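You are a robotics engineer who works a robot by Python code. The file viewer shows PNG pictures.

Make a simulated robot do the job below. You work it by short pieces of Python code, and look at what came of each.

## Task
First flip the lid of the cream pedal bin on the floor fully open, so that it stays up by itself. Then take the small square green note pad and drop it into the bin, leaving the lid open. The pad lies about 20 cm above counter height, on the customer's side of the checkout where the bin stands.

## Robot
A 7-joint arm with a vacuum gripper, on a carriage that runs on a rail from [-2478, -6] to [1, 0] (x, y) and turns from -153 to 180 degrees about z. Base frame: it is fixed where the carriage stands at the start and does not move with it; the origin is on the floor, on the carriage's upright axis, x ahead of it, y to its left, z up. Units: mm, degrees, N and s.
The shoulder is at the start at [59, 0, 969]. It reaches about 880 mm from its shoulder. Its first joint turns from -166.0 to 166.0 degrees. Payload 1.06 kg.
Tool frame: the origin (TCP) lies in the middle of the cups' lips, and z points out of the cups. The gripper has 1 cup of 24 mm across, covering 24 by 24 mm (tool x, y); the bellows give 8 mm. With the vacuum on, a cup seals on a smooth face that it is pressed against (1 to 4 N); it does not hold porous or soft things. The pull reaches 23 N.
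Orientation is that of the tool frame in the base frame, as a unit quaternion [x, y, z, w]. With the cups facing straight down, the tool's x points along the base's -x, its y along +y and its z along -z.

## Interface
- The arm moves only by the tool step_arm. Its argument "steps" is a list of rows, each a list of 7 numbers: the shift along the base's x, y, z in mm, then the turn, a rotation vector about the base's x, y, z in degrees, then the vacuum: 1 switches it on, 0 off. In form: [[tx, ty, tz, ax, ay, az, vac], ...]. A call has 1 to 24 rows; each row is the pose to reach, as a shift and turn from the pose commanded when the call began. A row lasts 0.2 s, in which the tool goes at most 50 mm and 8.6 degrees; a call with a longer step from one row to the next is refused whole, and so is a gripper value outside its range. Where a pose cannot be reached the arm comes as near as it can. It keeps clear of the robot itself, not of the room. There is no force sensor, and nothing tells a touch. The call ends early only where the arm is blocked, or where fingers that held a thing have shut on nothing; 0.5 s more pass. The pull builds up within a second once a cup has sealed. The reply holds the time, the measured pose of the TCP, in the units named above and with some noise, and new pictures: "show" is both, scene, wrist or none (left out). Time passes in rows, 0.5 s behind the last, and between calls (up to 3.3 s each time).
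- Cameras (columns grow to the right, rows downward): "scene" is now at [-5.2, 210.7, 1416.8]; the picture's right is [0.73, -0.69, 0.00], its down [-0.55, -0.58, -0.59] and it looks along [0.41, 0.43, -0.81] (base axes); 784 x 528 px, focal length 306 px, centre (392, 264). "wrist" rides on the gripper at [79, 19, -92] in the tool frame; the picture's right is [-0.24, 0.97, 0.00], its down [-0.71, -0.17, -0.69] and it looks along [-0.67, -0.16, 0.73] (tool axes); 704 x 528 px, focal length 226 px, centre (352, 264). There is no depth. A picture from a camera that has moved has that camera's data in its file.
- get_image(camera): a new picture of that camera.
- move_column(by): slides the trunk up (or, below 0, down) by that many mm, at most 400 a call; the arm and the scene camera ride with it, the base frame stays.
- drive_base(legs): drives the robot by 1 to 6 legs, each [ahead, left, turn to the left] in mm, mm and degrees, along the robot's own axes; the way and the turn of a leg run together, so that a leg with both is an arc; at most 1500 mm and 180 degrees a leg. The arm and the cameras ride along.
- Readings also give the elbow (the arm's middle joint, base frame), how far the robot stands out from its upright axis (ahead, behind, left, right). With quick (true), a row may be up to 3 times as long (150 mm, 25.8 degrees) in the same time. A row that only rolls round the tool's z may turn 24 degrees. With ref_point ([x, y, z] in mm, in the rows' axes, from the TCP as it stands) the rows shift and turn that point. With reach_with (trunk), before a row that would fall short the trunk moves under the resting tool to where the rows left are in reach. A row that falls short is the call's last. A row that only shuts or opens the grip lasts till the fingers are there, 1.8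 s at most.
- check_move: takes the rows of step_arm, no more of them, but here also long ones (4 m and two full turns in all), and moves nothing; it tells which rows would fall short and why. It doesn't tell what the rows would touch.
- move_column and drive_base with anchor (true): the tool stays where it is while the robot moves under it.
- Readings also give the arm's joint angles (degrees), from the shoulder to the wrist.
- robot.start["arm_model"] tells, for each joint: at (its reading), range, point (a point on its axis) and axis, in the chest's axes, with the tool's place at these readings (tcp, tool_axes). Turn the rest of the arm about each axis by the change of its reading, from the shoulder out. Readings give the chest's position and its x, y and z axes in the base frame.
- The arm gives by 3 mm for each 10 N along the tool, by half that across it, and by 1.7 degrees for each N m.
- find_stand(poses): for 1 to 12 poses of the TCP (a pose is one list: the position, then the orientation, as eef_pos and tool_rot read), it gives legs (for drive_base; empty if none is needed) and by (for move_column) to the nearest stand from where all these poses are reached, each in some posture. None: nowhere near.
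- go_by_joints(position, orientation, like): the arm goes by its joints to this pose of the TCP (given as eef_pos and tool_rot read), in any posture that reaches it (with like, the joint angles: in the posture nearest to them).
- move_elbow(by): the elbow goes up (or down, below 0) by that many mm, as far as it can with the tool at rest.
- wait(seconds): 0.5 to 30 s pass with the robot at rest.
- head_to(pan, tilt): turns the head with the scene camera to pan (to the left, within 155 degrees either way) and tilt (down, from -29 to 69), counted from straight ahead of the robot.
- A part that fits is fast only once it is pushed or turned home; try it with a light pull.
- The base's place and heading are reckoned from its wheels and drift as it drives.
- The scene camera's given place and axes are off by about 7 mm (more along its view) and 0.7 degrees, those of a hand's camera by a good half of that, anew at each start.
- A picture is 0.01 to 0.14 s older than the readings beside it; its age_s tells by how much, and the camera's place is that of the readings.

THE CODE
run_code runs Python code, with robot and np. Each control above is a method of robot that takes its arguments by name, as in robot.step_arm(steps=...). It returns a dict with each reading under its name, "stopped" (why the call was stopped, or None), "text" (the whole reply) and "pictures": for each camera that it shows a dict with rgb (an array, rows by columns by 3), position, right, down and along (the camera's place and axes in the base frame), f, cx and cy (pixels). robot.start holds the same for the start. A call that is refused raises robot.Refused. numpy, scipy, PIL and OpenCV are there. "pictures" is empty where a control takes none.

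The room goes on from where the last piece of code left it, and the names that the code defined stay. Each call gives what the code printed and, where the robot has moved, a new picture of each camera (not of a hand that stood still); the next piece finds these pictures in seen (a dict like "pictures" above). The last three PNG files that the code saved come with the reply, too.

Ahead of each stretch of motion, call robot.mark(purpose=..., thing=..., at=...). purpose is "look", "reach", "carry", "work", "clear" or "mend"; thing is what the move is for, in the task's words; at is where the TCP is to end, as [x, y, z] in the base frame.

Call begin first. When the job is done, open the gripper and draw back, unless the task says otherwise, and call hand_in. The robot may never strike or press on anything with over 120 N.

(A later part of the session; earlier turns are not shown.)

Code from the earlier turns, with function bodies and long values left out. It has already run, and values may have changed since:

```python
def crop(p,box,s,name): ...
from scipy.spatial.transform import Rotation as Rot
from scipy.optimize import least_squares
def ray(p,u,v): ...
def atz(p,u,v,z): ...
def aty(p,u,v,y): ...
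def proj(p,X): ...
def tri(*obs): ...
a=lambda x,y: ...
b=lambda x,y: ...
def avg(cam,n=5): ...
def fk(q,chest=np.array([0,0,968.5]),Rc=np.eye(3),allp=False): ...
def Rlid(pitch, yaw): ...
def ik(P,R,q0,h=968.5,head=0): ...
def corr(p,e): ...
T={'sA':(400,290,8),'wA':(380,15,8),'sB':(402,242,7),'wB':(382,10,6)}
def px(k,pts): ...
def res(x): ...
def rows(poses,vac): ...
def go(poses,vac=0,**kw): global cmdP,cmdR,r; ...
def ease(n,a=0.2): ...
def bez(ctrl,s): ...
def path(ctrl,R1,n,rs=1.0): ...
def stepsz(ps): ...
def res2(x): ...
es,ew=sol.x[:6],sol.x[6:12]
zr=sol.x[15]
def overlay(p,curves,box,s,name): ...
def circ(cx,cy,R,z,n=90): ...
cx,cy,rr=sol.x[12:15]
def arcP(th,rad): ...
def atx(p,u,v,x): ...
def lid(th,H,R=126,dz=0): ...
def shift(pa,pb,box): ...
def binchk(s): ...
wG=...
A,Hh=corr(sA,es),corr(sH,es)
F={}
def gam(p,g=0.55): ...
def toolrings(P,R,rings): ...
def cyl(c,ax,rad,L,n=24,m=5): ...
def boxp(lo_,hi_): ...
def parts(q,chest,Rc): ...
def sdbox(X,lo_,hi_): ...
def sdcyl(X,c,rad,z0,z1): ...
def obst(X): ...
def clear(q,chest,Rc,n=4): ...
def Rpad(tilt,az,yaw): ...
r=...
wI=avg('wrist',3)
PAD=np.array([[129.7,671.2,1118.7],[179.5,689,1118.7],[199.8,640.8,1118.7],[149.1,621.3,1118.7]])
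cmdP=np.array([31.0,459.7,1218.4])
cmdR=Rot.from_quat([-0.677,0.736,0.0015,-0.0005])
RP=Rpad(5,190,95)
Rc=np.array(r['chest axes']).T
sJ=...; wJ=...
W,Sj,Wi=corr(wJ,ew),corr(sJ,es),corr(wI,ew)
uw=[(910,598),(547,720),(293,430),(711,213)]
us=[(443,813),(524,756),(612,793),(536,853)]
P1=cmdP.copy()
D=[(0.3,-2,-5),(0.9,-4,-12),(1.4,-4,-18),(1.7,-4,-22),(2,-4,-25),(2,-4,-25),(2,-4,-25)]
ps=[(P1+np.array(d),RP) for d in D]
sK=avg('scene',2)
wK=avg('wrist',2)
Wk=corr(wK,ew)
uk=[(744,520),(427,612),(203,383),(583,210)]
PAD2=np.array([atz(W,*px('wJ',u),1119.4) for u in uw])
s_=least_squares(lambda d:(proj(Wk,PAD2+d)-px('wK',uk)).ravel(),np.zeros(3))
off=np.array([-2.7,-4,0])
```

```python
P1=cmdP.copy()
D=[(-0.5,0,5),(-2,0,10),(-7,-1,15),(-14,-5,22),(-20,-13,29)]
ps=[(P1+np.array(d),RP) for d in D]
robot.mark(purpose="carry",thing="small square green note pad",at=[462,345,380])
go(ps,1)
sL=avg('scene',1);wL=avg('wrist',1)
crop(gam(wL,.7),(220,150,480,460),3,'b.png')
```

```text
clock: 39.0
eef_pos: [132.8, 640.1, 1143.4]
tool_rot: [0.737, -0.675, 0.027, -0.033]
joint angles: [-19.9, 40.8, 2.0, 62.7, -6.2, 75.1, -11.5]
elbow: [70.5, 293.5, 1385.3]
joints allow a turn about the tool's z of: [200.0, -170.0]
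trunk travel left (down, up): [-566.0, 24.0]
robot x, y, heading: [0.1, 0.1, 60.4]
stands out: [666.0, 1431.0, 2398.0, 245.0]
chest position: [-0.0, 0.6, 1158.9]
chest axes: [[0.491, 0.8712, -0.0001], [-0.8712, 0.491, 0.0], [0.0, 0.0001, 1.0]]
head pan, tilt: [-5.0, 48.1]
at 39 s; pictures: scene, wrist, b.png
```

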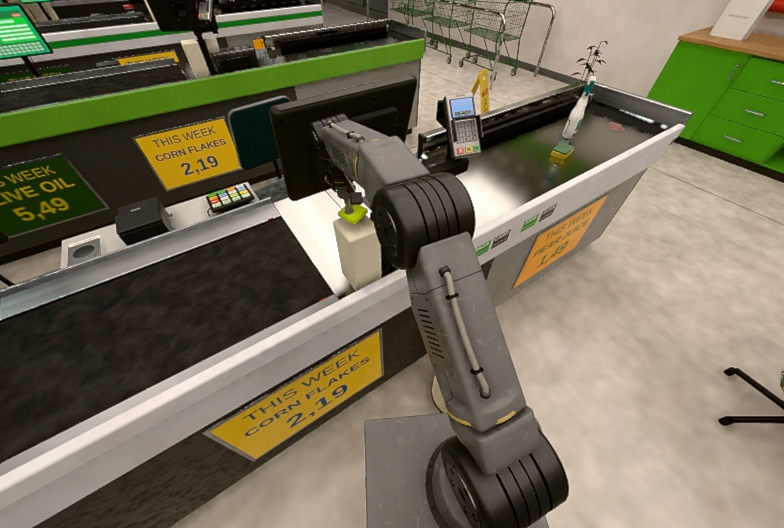

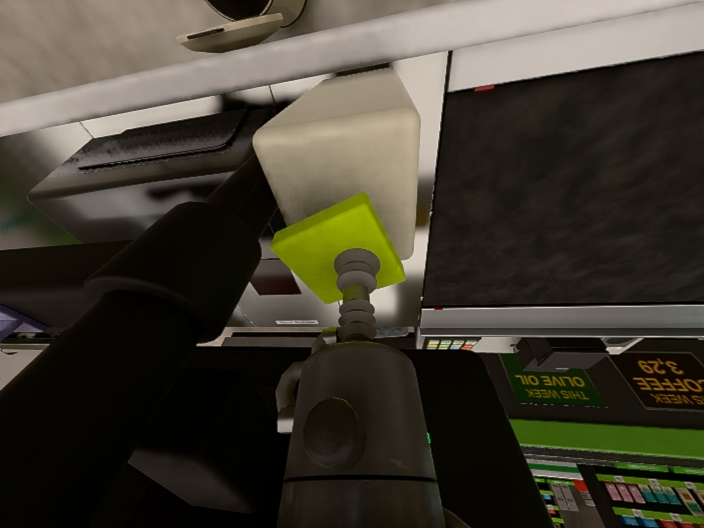

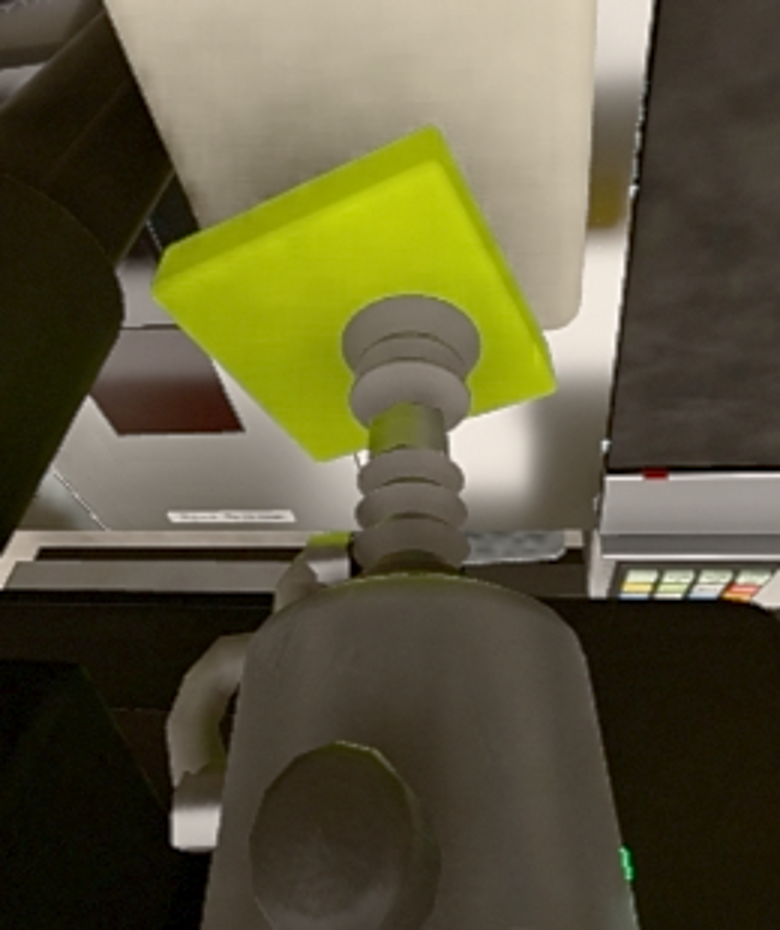

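```python
RB=Rpad(0,0,50)
ps=path([[100,480,1185],[250,400,1150],[458,352,1000],[458,352,700]],RB,21)
# keep the lean until the hand is past the pole
rv=(RB*cmdR.inv()).as_rotvec();s=np.clip((ease(21)-0.1)/0.85,0,1);s=s*s*(3-2*s)
ps=[(P,Rot.from_rotvec(rv*t)*cmdR) for (P,_),t in zip(ps,s)]
print(stepsz(ps))
ch=np.array(r['chest position']);q=np.array(r['joint angles']);m=[]
for P,R in ps:
    q,e=ik(P,R,q,ch[2],60.6);cl=clear(q,ch,Rc,1);m.append(cl[0][0]);print(P,round(e,1),cl,q)
c=robot.check_move(steps=rows(ps,1));print(c['text'])
if min(m)>20 and 'every row' in c['text'] and stepsz(ps)[0]<50:
    robot.mark(purpose="carry",thing="small square green note pad",at=[458,352,335])
    go(ps,1,show='wrist')
    wM=r['pictures']['wrist']
    overlay(gam(corr(wM,ew),.7),[circ(cx,cy,rr,zr),circ(462,344,38,345)],(100,0,600,400),2,'b.png')
```

```text
(np.float64(44.906950140899305), np.float64(4.727578350177484))
[ 132.   634.4 1143.3] 0.0 [(28.9, 'fit', 'collar')] [-19.9  39.6   2.   64.8  -6.2  74.2 -11.4]
[ 129.8  619.  1147.2] 0.0 [(32.6, 'fit', 'collar')] [-19.8  36.2   2.   69.8  -6.2  72.6 -11.3]
[ 129.1  592.8 1152.5] 0.0 [(39.4, 'fit', 'collar')] [-19.3  31.    1.9  77.4  -6.1  70.2 -11.4]
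[ 135.4  556.3 1156.7] 0.0 [(53.5, 'wrist', 'pole')] [-18.1  24.6   1.7  86.6  -5.8  67.2 -12.6]
[ 154.3  515.8 1155. ] 0.0 [(65.1, 'box', 'pole')] [-15.7  18.6   0.6  95.6  -5.3  64.  -15. ]
[ 182.   481.9 1145.7] 0.0 [(80.2, 'box', 'collar')] [-12.6  15.2  -1.1 102.   -4.5  60.8 -17.8]
[ 214.   454.6 1130. ] 0.0 [(102.4, 'box', 'collar')] [ -9.2  14.1  -3.1 106.3  -3.6  57.5 -20.5]
[ 247.3  432.7 1109.4] 0.0 [(122.8, 'wrist', 'pole')] [ -5.6  15.   -5.1 108.9  -2.4  54.  -22.8]
[ 280.2  414.9 1084.6] 0.0 [(142.6, 'wrist', 'pole')] [ -2.   17.6  -6.9 109.9  -0.9  50.5 -24.7]
[ 311.8  400.3 1056.2] 0.0 [(167.3, 'wrist', 'pole')] [  1.5  21.5  -8.3 109.7   1.   47.1 -26.1]
[ 341.3  388.3 1024.5] 0.0 [(191.6, 'wrist', 'collar')] [  5.   26.4  -9.1 108.4   3.1  43.8 -26.9]
[368.3 378.4 990. ] 0.0 [(216.0, 'wrist', 'collar')] [  8.3  32.   -9.5 106.3   5.4  40.8 -27.2]
[392.2 370.5 952.8] 0.0 [(237.4, 'fore', 'collar')] [ 11.4  38.1  -9.4 103.4   7.6  38.1 -27.1]
[412.7 364.2 913.4] 0.0 [(254.5, 'fore', 'collar')] [ 14.   44.6  -9.1  99.8   9.7  35.7 -26.6]
[429.5 359.4 872. ] 0.0 [(266.3, 'fore', 'collar')] [ 16.3  51.2  -8.7  95.7  11.4  33.5 -26. ]
[442.4 355.9 829.1] 0.0 [(274.0, 'fore', 'collar')] [ 18.1  58.   -8.2  91.1  12.8  31.6 -25.3]
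[451.4 353.6 785.2] 0.0 [(278.6, 'fore', 'collar')] [ 19.4  64.9  -7.6  86.   13.8  30.  -24.8]
[455.9 352.5 748.1] 0.0 [(281.4, 'fore', 'collar')] [ 20.3  70.8  -7.2  81.3  14.3  28.8 -24.7]
[457.6 352.1 721.4] 0.0 [(284.4, 'fore', 'collar')] [ 20.7  75.   -7.   77.8  14.4  28.1 -24.7]
[458.  352.  705.3] 0.0 [(286.9, 'fore', 'pole')] [ 20.9  77.6  -6.9  75.6  14.5  27.7 -24.6]
[458. 352. 700.] 0.0 [(287.0, 'fore', 'pole')] [ 20.9  78.4  -6.8  74.8  14.5  27.6 -24.6]
every row is in reach
clock: 43.6
eef_pos: [458.1, 352.1, 699.6]
tool_rot: [-0.423, 0.906, 0.0, -0.001]
joint angles: [21.2, 78.4, -6.3, 74.4, 13.1, 28.0, -23.6]
elbow: [285.8, 259.9, 1186.9]
joints allow a turn about the tool's z of: [220.0, -190.0]
trunk travel left (down, up): [-566.0, 24.0]
robot x, y, heading: [0.1, 0.1, 60.4]
stands out: [592.0, 1431.0, 2398.0, 282.0]
chest position: [-0.1, 0.4, 1158.9]
chest axes: [[0.491, 0.8712, 0.0], [-0.8712, 0.491, 0.0], [0.0, 0.0, 1.0]]
head pan, tilt: [-5.0, 48.1]
at 44 s; pictures: scene, wrist, b.png
```

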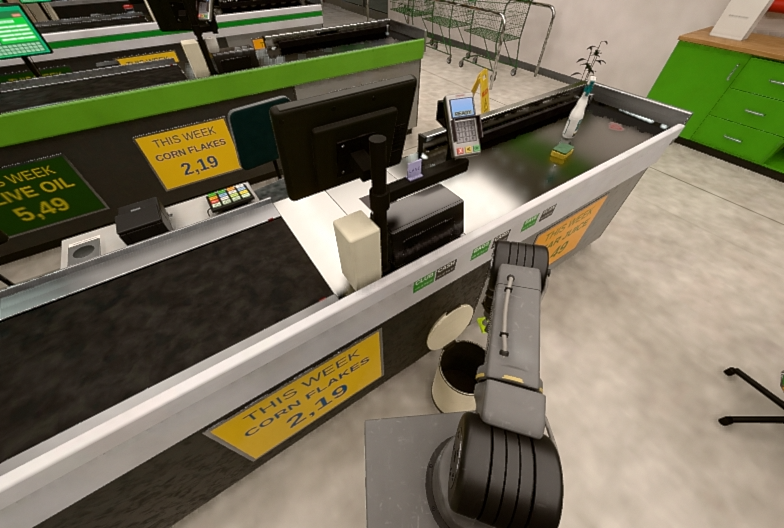

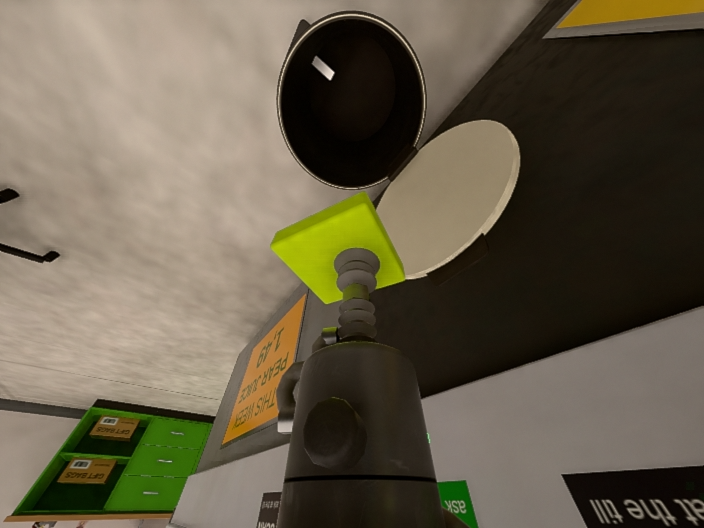

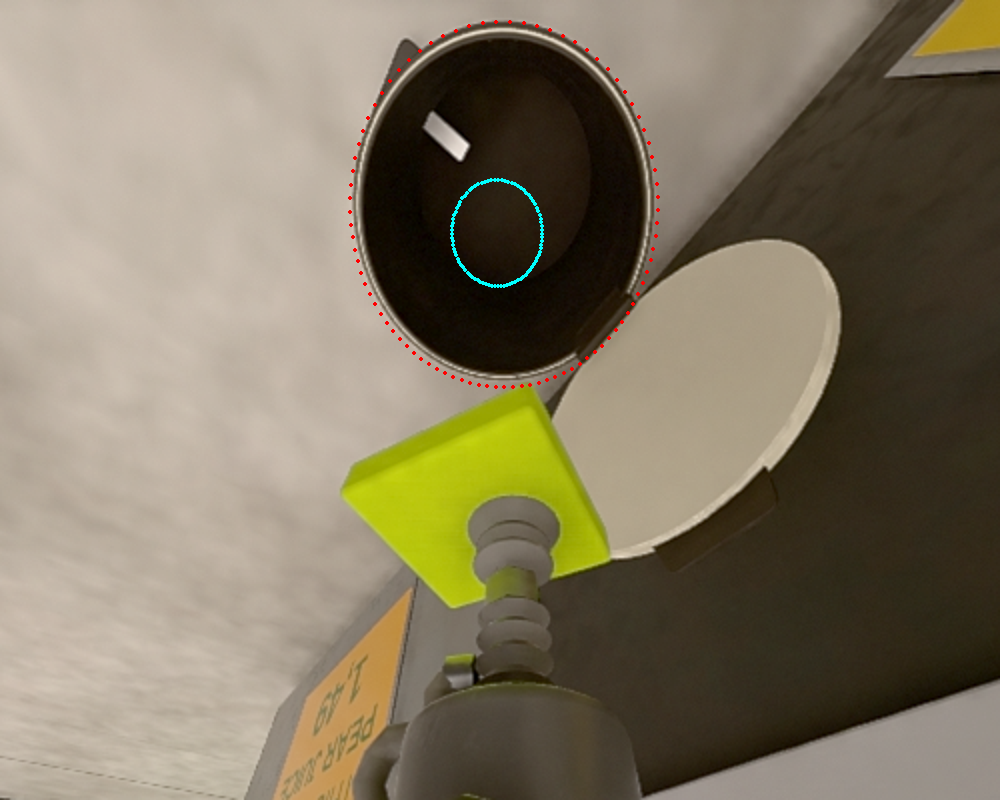

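```python
robot.mark(purpose="carry",thing="small square green note pad",at=[458,352,330])
r=robot.move_column(by=-370);print(r['text'])
```

```text
clock: 48.9
eef_pos: [458.2, 354.1, 331.9]
tool_rot: [-0.423, 0.906, 0.0, -0.002]
joint angles: [20.5, 78.5, -7.4, 74.4, 15.3, 28.2, -25.0]
elbow: [284.4, 265.2, 822.4]
trunk travel left (down, up): [-196.0, 394.0]
robot x, y, heading: [0.1, 0.1, 60.4]
stands out: [592.0, 1431.0, 2398.0, 283.0]
chest position: [-1.5, 0.1, 789.8]
chest axes: [[0.491, 0.8712, 0.0], [-0.8712, 0.491, 0.0], [0.0, 0.0, 1.0]]
head pan, tilt: [-5.0, 48.1]
at 49 s; pictures: scene, wrist
```

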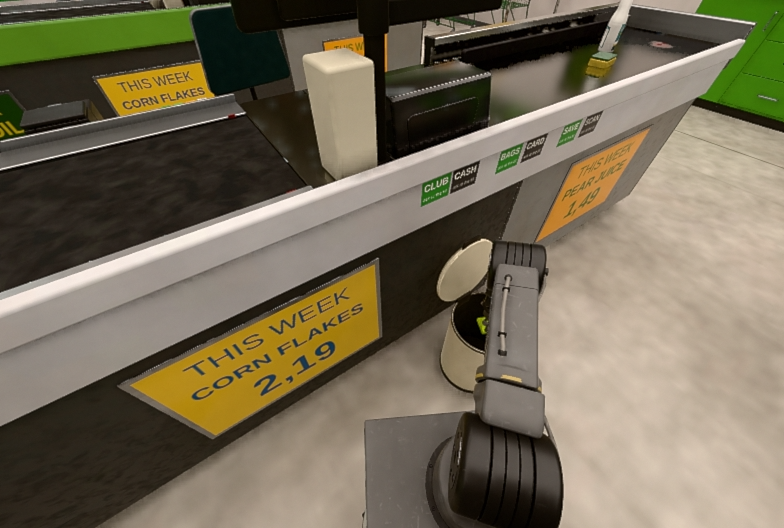

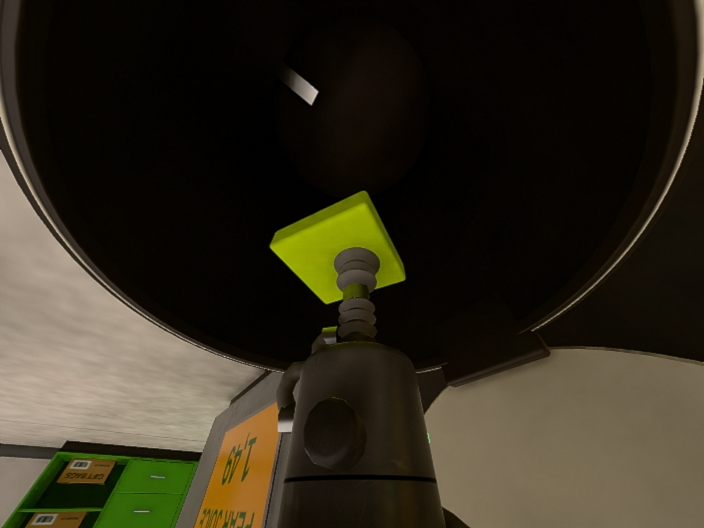

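```python
cmdP=np.array(r['eef_pos']);cmdR=RB
robot.mark(purpose="clear",thing="small square green note pad",at=[450,310,680])
go([(cmdP.copy(),RB)]*2,0)
```

```text
clock: 49.9
eef_pos: [458.2, 354.1, 332.1]
tool_rot: [-0.423, 0.906, 0.0, -0.002]
joint angles: [20.5, 78.5, -7.4, 74.5, 15.3, 28.2, -25.0]
elbow: [284.4, 265.2, 822.4]
joints allow a turn about the tool's z of: [220.0, -190.0]
trunk travel left (down, up): [-196.0, 394.0]
robot x, y, heading: [0.1, 0.1, 60.4]
stands out: [592.0, 1431.0, 2398.0, 283.0]
chest position: [-1.6, 0.1, 789.8]
chest axes: [[0.491, 0.8712, 0.0], [-0.8712, 0.491, 0.0], [0.0, 0.0, 1.0]]
head pan, tilt: [-5.0, 48.1]
at 50 s; pictures: scene, wrist
```

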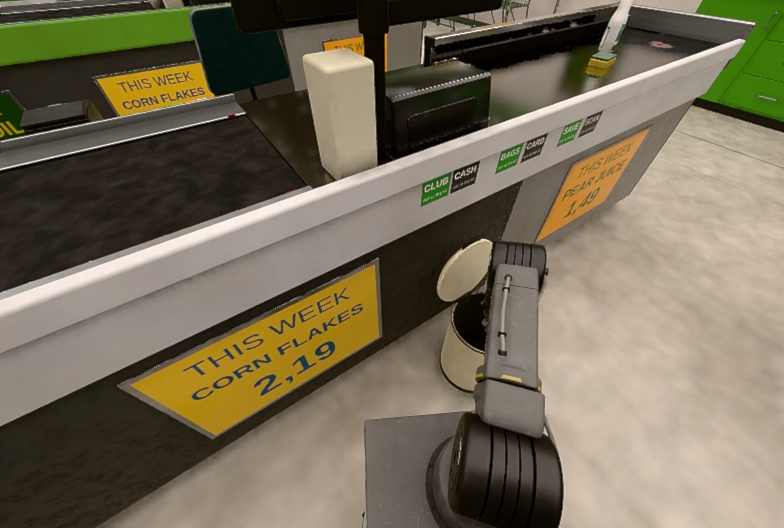

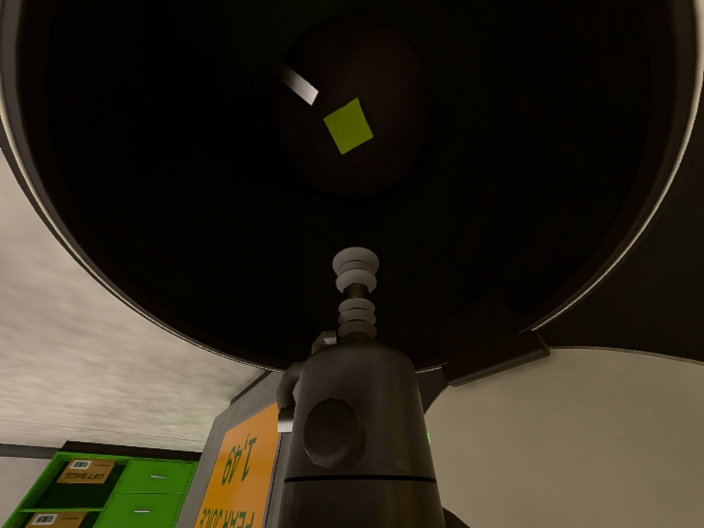

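```python
ps=path([[458,350,500],[450,280,650]],RB,10)
c=robot.check_move(steps=rows(ps,0));print(c['text'],stepsz(ps))
if 'every row' in c['text']:
    robot.mark(purpose="clear",thing="cream pedal bin",at=[450,280,650])
    go(ps,0,show='both')
    wN=r['pictures']['wrist']
    overlay(gam(corr(wN,ew),.7),[circ(cx,cy,rr,zr),lid(95,[476,345],123,-4)],(200,0,650,350),2,'b.png')
    overlay(gam(corr(wG,ew),.7),[circ(cx,cy,rr,zr),lid(95,[476,345],123,-4)],(250,0,700,350),2,'a.png')
```

```text
every row is in reach (np.float64(41.13483846863675), np.float64(0.0))
clock: 52.2
eef_pos: [448.4, 278.1, 650.3]
tool_rot: [-0.423, 0.906, 0.0, -0.001]
joint angles: [22.2, 30.7, -12.7, 102.9, 8.6, 47.5, -28.5]
elbow: [187.4, 169.6, 1056.5]
joints allow a turn about the tool's z of: [240.0, -190.0]
trunk travel left (down, up): [-196.0, 394.0]
robot x, y, heading: [0.1, 0.1, 60.4]
stands out: [522.0, 1431.0, 2398.0, 313.0]
chest position: [-1.6, 0.1, 789.8]
chest axes: [[0.491, 0.8712, 0.0], [-0.8712, 0.491, 0.0], [0.0, 0.0, 1.0]]
head pan, tilt: [-5.0, 48.1]
at 52 s; pictures: scene, wrist, b.png, a.png
```

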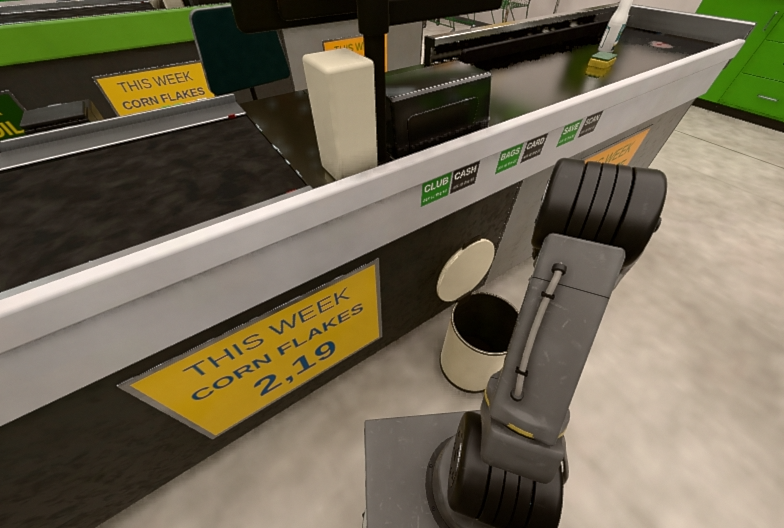

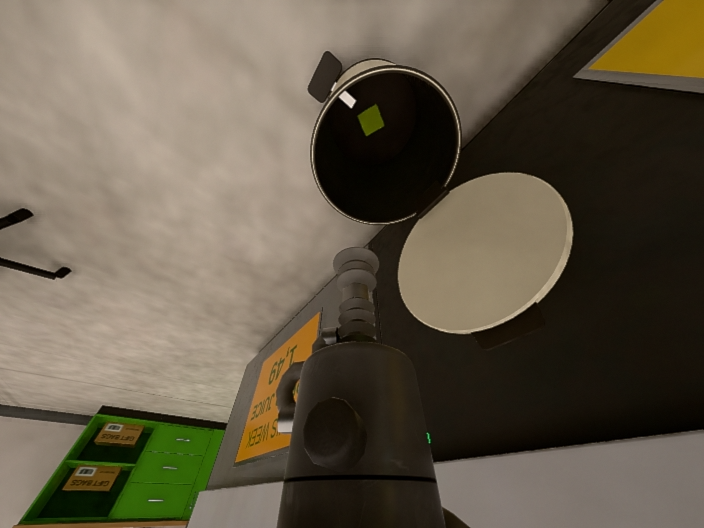

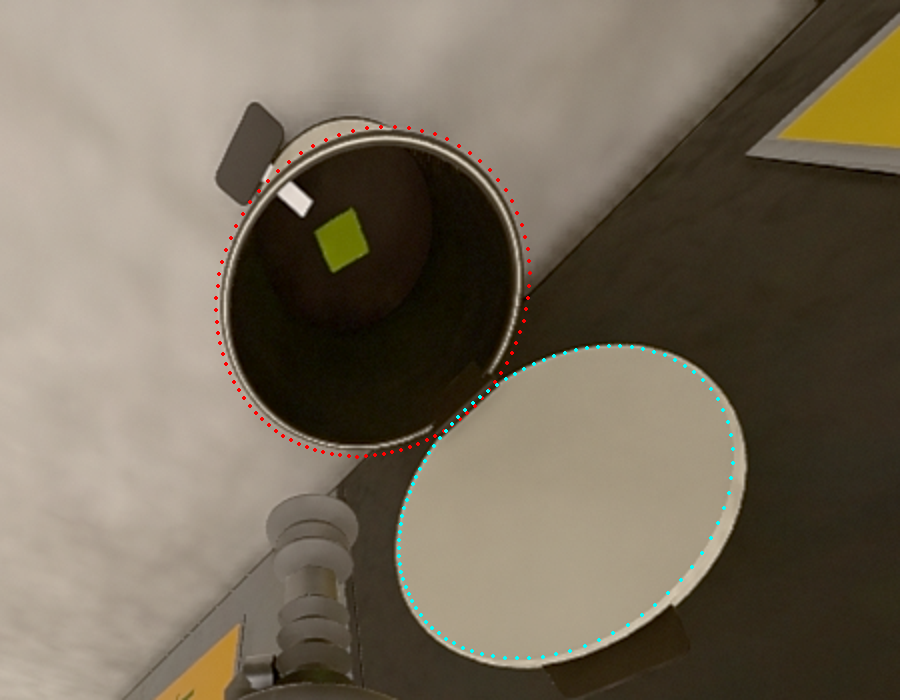

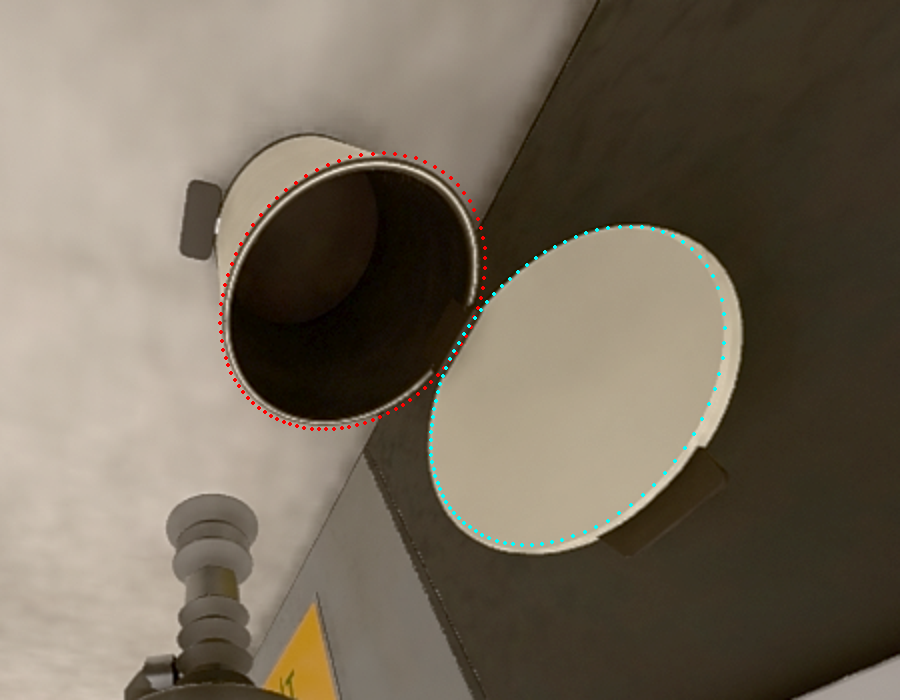

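Request:
hand_in()

```text
Handed in.
```

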